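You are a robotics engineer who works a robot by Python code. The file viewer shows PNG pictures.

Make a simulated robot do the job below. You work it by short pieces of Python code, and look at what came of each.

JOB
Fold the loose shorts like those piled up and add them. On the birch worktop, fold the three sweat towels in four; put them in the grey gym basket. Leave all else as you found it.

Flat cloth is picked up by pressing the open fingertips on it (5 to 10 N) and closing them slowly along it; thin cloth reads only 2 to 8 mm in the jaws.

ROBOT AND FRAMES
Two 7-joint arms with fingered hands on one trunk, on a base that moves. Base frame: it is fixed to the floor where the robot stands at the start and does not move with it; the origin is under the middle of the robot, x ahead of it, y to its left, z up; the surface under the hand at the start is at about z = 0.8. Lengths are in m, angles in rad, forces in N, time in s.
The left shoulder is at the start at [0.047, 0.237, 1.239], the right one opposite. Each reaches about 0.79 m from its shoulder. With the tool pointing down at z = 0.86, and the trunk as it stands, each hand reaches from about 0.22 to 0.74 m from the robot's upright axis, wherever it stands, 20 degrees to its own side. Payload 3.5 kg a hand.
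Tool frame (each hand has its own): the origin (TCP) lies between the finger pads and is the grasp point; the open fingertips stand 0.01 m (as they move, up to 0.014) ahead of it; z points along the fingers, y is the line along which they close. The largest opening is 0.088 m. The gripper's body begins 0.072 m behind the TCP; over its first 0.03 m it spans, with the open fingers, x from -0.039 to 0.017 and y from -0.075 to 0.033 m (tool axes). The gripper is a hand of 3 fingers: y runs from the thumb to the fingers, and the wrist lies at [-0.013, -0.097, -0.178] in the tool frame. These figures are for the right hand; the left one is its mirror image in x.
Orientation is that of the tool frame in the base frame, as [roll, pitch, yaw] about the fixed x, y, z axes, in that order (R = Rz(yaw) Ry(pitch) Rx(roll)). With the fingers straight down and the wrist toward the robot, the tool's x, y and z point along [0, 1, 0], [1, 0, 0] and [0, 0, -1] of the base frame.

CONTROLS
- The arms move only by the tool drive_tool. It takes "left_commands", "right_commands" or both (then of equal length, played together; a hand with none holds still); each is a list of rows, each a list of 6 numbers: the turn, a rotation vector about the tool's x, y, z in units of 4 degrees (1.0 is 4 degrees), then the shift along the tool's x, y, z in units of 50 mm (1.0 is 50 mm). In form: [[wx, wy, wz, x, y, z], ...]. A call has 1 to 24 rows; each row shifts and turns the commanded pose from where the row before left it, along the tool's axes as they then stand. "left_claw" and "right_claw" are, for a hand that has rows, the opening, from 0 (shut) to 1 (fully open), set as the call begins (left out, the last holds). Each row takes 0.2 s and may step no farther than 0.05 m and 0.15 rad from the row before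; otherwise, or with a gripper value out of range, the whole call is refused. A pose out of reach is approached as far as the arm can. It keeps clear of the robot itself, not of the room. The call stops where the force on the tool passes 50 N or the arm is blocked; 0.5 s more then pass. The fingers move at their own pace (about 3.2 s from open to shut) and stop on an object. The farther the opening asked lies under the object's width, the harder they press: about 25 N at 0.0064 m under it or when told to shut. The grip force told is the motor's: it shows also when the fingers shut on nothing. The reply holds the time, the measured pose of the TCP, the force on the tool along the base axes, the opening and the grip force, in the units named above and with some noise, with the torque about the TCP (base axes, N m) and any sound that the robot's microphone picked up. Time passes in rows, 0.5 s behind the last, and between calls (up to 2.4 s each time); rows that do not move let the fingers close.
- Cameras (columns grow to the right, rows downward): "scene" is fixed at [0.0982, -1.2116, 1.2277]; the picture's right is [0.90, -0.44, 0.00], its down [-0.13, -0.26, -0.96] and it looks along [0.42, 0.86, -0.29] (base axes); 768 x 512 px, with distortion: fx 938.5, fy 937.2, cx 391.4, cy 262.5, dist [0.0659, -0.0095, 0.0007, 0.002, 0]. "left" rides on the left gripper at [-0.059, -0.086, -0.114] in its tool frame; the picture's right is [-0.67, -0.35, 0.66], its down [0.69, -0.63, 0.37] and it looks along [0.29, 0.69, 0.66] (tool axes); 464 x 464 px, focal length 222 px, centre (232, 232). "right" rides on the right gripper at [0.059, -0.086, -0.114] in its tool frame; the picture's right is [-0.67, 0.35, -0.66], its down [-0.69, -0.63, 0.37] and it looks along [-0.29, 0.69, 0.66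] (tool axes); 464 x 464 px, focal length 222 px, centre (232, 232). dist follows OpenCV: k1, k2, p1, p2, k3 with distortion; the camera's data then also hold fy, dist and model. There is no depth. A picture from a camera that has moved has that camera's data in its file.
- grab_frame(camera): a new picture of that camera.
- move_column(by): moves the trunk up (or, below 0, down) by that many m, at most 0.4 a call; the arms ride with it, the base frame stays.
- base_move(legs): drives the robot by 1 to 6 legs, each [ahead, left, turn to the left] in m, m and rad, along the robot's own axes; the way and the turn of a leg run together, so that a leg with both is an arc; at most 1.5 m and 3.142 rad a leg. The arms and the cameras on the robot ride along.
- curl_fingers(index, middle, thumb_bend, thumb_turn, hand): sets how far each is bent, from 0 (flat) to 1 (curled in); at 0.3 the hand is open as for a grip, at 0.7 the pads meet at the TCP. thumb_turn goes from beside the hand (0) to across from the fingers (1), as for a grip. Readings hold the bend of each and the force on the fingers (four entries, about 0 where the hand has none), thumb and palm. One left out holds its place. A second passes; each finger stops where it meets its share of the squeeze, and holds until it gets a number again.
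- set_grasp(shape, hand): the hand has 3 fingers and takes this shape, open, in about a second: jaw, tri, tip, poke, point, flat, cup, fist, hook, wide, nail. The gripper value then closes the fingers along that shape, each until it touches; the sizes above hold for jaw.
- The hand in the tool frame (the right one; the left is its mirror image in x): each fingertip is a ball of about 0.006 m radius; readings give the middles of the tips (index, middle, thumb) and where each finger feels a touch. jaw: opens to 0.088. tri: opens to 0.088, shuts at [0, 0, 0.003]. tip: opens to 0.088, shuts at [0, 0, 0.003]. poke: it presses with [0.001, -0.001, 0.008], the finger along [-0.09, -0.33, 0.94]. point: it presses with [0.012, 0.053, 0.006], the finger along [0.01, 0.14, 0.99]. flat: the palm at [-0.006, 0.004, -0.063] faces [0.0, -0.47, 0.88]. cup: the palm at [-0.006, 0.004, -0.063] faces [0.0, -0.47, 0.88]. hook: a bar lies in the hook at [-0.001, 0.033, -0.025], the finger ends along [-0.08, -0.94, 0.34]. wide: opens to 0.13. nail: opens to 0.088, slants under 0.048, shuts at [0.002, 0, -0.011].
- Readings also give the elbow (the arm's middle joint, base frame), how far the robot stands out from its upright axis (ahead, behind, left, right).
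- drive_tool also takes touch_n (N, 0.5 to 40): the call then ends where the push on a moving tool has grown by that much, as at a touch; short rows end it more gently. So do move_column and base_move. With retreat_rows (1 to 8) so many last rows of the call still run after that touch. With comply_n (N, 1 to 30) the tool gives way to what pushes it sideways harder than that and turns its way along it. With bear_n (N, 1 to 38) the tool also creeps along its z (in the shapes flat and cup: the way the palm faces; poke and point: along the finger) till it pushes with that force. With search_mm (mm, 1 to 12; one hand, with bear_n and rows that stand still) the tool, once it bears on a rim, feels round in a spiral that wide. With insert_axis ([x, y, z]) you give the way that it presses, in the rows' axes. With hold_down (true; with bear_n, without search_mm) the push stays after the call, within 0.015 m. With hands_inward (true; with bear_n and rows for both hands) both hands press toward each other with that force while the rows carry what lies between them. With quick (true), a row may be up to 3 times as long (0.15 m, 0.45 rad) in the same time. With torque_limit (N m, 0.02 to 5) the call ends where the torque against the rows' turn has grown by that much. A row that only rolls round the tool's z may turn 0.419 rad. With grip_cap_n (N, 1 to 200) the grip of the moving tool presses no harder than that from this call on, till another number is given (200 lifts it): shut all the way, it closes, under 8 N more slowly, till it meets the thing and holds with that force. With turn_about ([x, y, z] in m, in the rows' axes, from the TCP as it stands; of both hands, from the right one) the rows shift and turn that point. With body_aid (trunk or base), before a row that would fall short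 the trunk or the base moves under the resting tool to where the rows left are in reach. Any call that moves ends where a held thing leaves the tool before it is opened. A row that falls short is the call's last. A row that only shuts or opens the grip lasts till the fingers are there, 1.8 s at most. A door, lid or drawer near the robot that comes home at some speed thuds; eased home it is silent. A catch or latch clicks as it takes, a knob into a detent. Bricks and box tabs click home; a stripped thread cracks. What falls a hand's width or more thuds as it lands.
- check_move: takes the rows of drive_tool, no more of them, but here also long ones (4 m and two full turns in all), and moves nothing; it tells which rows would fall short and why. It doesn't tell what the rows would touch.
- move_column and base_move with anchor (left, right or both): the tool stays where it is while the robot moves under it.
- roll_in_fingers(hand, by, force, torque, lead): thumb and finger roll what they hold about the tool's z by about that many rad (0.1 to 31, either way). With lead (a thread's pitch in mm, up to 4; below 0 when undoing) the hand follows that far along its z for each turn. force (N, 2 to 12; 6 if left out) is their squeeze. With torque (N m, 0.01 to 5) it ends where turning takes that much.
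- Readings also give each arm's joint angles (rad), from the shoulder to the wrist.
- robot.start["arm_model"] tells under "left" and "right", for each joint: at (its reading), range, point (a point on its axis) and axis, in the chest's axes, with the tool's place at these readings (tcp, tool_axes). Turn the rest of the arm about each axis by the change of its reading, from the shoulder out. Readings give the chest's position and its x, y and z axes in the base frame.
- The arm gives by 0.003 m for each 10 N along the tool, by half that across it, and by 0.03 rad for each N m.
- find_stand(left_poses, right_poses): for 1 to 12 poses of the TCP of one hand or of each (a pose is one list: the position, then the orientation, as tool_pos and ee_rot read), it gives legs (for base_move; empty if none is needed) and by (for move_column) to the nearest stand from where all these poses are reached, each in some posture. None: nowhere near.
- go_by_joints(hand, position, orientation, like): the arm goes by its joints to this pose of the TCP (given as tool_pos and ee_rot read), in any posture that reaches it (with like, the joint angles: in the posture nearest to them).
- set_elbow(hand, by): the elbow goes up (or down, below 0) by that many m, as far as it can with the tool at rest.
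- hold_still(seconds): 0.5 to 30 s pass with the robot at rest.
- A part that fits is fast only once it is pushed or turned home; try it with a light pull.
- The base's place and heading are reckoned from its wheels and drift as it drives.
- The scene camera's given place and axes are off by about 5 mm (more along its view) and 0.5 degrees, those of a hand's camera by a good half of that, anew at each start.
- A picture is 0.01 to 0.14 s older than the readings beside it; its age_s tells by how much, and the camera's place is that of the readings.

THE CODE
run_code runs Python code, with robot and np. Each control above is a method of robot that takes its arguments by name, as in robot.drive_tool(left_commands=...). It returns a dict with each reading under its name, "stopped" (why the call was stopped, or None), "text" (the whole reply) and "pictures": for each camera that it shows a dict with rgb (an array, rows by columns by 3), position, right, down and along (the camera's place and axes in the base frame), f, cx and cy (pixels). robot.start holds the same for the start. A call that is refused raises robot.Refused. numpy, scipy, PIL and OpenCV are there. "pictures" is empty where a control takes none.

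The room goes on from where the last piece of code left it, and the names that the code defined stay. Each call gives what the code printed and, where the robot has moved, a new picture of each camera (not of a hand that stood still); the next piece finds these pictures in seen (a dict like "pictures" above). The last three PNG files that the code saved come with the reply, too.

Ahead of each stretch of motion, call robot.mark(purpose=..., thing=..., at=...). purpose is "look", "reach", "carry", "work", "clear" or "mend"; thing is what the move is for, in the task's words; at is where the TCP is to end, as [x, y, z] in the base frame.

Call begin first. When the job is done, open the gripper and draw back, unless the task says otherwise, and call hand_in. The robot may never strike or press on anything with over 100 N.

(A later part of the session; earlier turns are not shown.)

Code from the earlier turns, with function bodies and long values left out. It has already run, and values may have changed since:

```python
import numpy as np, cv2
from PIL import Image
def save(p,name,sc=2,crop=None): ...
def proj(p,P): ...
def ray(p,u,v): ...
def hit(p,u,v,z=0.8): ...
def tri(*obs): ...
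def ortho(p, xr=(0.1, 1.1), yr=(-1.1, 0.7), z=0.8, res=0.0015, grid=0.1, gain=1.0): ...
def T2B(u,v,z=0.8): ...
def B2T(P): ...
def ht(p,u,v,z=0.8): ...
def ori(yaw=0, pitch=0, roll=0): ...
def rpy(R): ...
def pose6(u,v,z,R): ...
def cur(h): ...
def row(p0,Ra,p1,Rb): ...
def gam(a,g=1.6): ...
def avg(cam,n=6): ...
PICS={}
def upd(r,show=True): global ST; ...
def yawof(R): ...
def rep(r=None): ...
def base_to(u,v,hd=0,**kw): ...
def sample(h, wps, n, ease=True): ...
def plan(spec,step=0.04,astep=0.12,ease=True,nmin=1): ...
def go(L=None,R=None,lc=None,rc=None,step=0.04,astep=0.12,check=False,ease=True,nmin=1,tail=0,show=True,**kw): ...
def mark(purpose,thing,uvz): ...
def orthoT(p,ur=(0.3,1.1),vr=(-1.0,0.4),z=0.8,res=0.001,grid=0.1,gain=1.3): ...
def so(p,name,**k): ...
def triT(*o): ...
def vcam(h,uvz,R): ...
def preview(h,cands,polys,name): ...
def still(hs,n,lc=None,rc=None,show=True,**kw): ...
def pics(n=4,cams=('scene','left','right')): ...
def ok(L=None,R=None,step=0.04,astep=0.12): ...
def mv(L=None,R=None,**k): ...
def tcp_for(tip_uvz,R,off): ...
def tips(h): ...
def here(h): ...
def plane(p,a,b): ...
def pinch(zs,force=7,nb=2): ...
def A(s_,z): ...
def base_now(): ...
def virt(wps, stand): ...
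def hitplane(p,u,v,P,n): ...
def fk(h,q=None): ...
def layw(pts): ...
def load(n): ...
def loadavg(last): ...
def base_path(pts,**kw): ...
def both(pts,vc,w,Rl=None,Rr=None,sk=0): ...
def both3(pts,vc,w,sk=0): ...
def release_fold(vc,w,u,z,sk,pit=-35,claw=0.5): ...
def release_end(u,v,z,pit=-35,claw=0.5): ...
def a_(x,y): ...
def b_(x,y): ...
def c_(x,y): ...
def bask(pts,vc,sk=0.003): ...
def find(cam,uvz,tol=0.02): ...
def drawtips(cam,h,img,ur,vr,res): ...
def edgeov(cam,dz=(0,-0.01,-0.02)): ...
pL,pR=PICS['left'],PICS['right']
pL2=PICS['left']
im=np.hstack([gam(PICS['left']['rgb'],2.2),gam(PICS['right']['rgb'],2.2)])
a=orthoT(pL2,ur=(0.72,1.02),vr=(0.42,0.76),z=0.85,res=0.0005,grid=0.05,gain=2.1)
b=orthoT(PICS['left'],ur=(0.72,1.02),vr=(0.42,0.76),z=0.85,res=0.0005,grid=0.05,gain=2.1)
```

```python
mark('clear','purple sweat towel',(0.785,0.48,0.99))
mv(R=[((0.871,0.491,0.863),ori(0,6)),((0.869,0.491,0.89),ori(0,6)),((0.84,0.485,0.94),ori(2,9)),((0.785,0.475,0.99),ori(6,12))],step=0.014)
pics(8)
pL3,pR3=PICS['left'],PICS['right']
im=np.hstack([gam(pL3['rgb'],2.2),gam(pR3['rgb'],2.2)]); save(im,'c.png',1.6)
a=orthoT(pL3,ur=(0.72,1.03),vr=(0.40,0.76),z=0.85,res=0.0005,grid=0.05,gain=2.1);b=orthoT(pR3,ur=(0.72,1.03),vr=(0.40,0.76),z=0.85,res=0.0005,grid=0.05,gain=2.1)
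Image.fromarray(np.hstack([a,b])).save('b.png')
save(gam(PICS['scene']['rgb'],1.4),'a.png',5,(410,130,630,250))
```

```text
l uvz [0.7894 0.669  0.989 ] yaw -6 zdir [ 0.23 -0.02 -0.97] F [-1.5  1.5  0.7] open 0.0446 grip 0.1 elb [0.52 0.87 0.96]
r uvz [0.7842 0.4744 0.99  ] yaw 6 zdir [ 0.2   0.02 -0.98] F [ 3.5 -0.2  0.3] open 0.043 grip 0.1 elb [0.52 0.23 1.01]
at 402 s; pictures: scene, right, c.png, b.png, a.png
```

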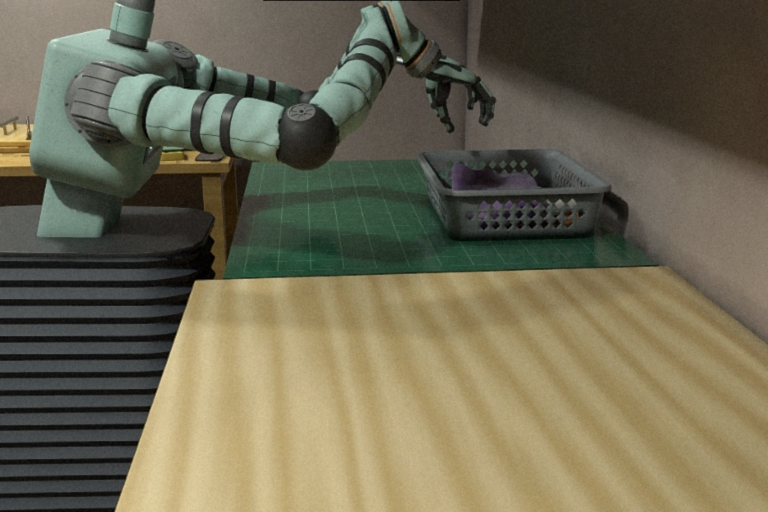

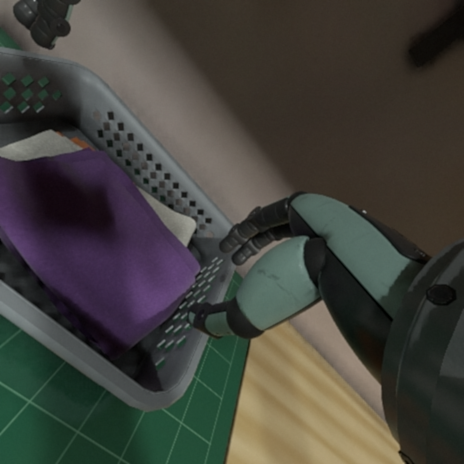

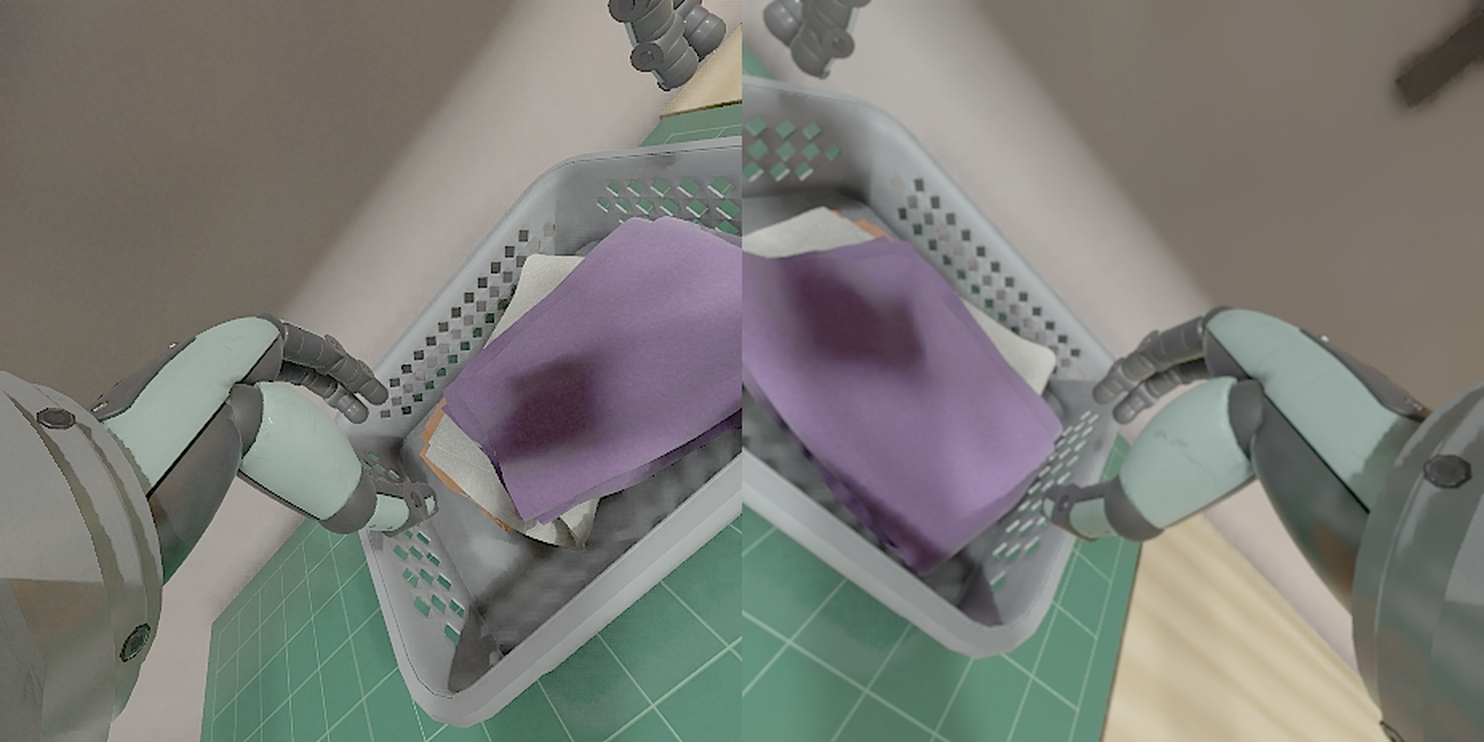

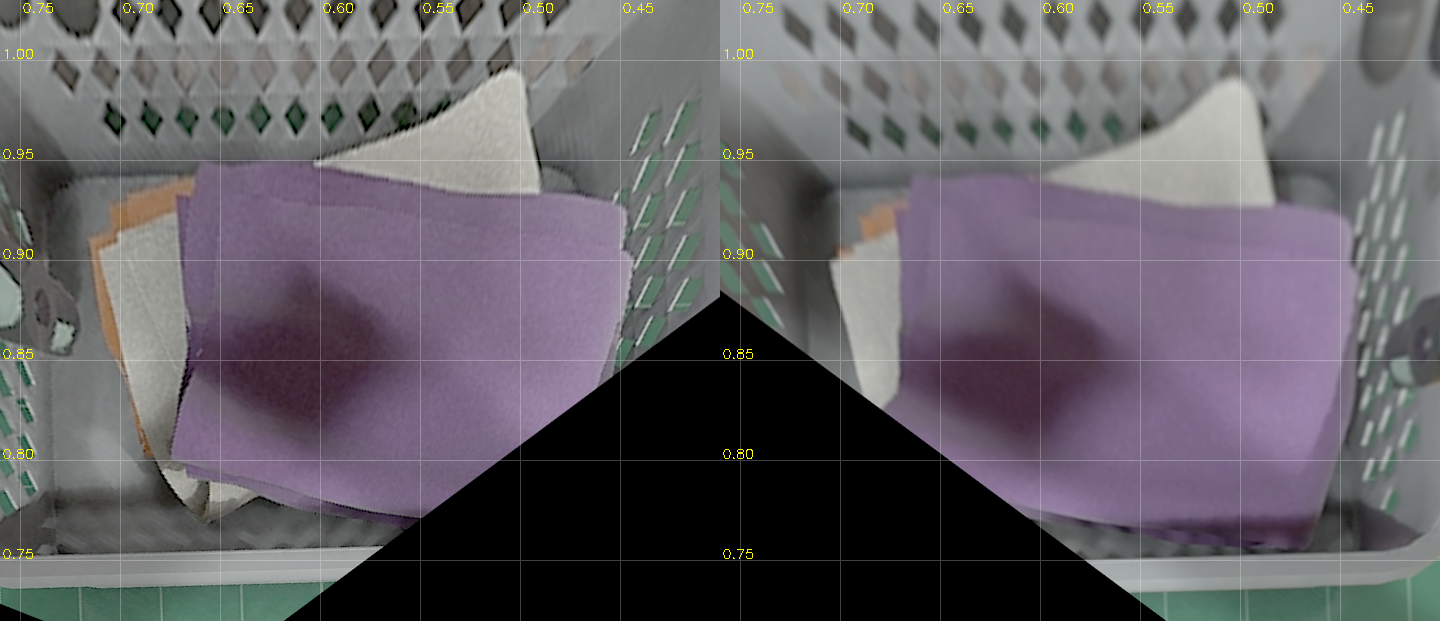

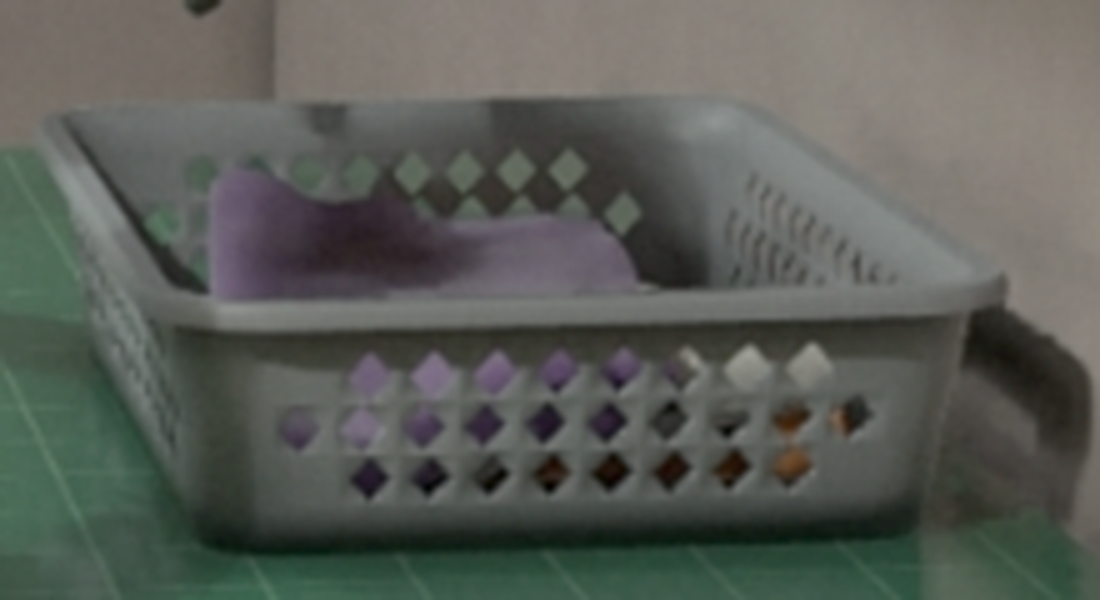

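```python
sc=PICS['scene']
print('purple near-left top',triT((pL3,326,325),(sc,410+225/5,130+175/5)))
print('purple far-left',triT((pL3,277,246),(pR3,92,150)))
print('purple far-right',triT((pL3,393,138),(pR3,200,270)))
print('grey far-right',triT((pL3,331,160),(pR3,196,222)))
print('near-right',[ht(pR3,115,357,z) for z in (0.81,0.83)])
s0=robot.start['pictures']['scene']['rgb']
im=np.hstack([gam(s0,1.3)[130:260,400:640],gam(sc['rgb'],1.3)[130:260,400:640]]); save(im,'a.png',3)
save(gam(pL3['rgb'],2.3),'b.png',4,(250,110,464,370)); save(gam(pR3['rgb'],2.3),'c.png',4,(0,110,250,400))
```

```text
purple near-left top (array([0.8018, 0.6693, 0.8793]), [0.0136, 0.0136])
purple far-left (array([0.9077, 0.6556, 0.8742]), [0.0056, 0.0056])
purple far-right (array([0.947 , 0.4342, 0.8245]), [0.0037, 0.0037])
grey far-right (array([1.009 , 0.4967, 0.8378]), [0.0009, 0.0009])
near-right [array([0.774, 0.457, 0.81 ]), array([0.766, 0.462, 0.83 ])]
at 402 s; pictures: a.png, b.png, c.png
```

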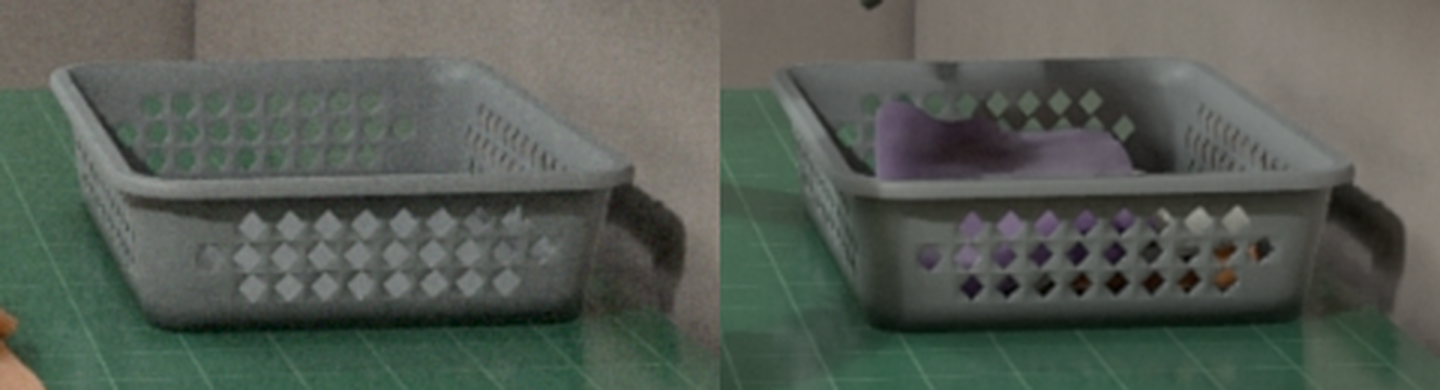

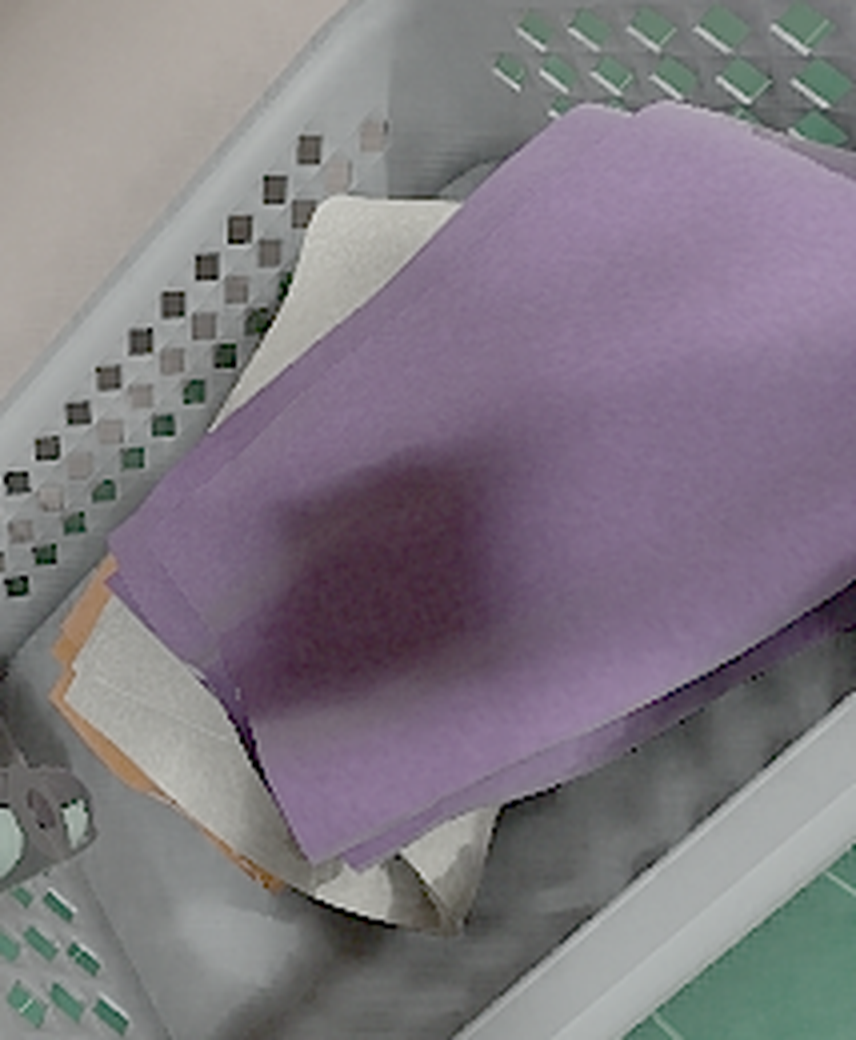

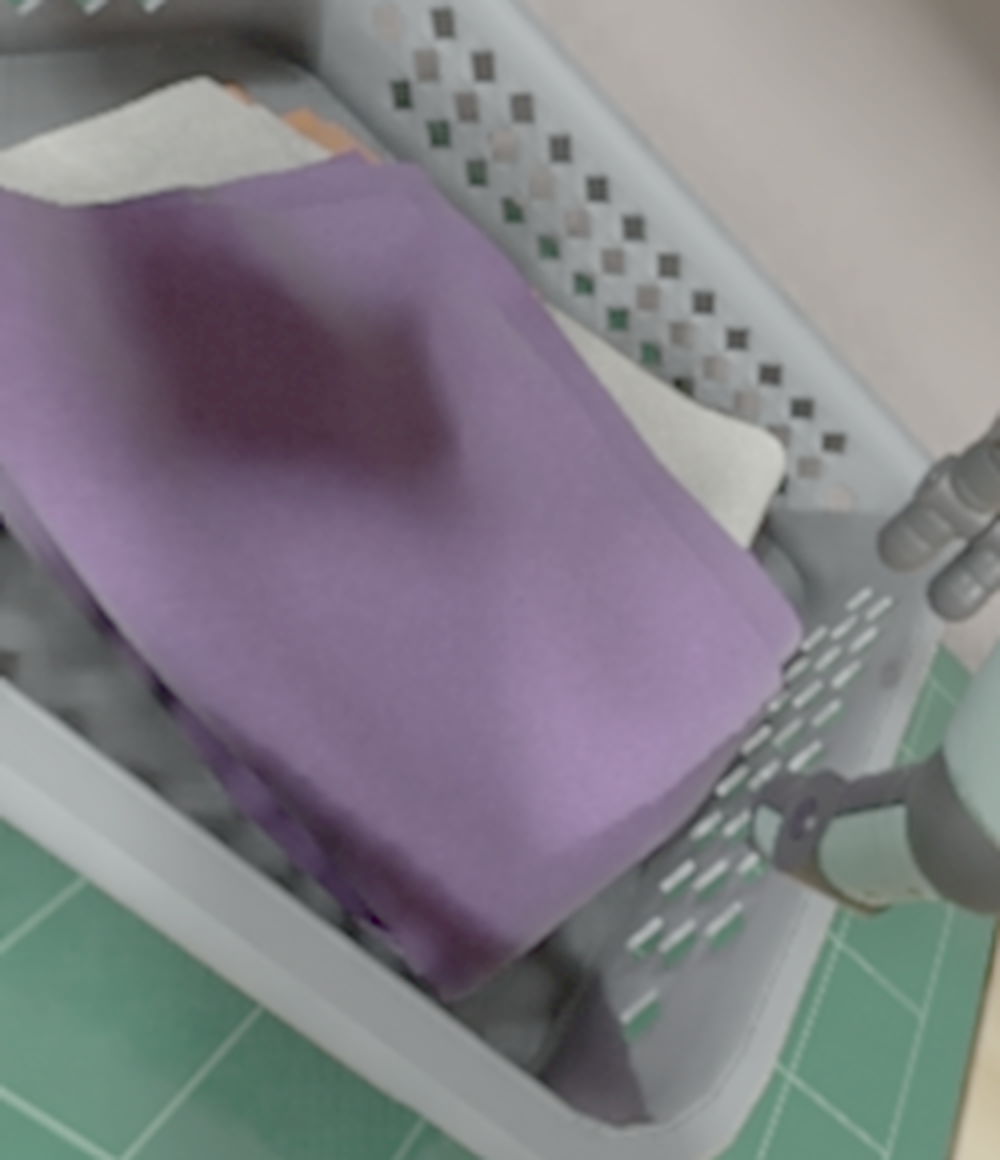

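```python
mark('clear','grey gym basket',(0.63,0.76,1.0))
mv(L=[((0.71,0.72,0.997),ori(-3,7)),((0.63,0.77,1.0),ori(0,0))],R=[((0.71,0.44,0.997),ori(3,6)),((0.63,0.39,1.0),ori(0,0))],step=0.035,lc=1.0,rc=1.0,tail=3)
pics(5)
im=np.hstack([gam(PICS['left']['rgb'],2),gam(PICS['right']['rgb'],2)]); save(im,'c.png',1.6)
pp=find('right',np.array([0.65,-0.167,1.213]),tol=0.03)
so(pp,'b.png',ur=(0.4,0.85),vr=(-0.9,-0.45),z=0.85,res=0.0007,grid=0.05,gain=1.6)
```

```text
l uvz [0.6293 0.7695 0.9992] yaw 0 zdir [ 0.01  0.01 -1.  ] F [1.  2.2 0.9] open 0.0814 grip 0.1 elb [0.46 1.02 1.03]
r uvz [0.63   0.3904 0.9999] yaw -0 zdir [ 0.  0. -1.] F [ 0.7 -0.7  1.5] open 0.0811 grip 0.0 elb [0.45 0.12 1.07]
at 405 s; pictures: scene, right, left, c.png, b.png
```

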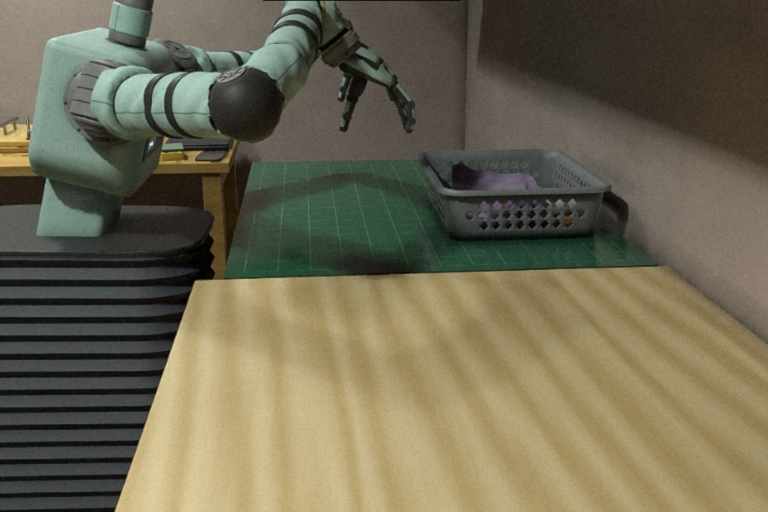

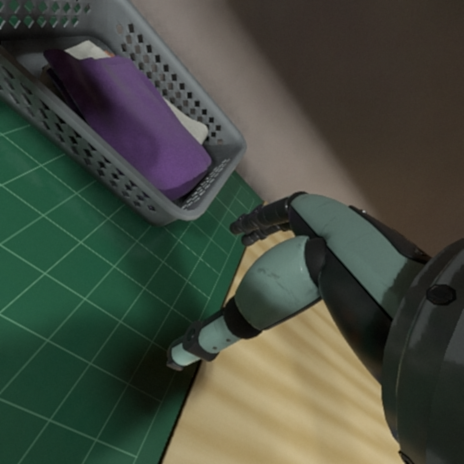

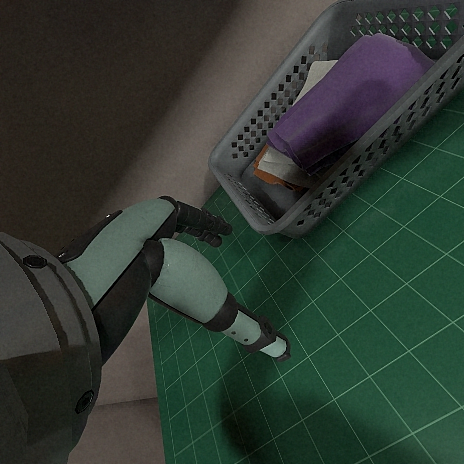

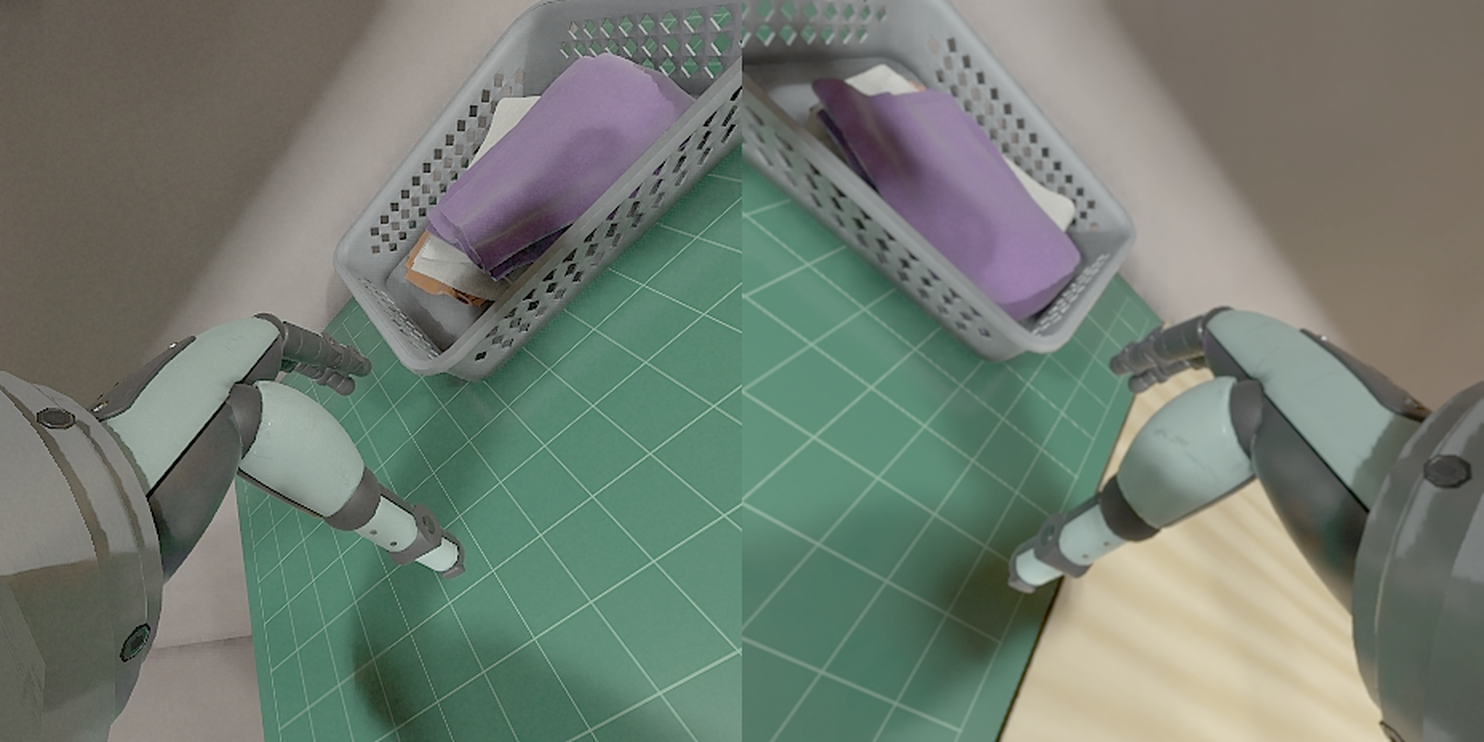

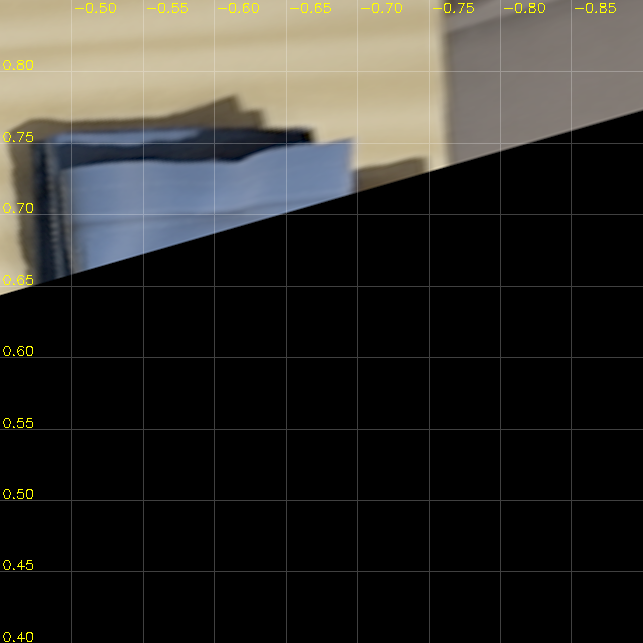

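Request:
hand_in()

```text
Handed in.
```

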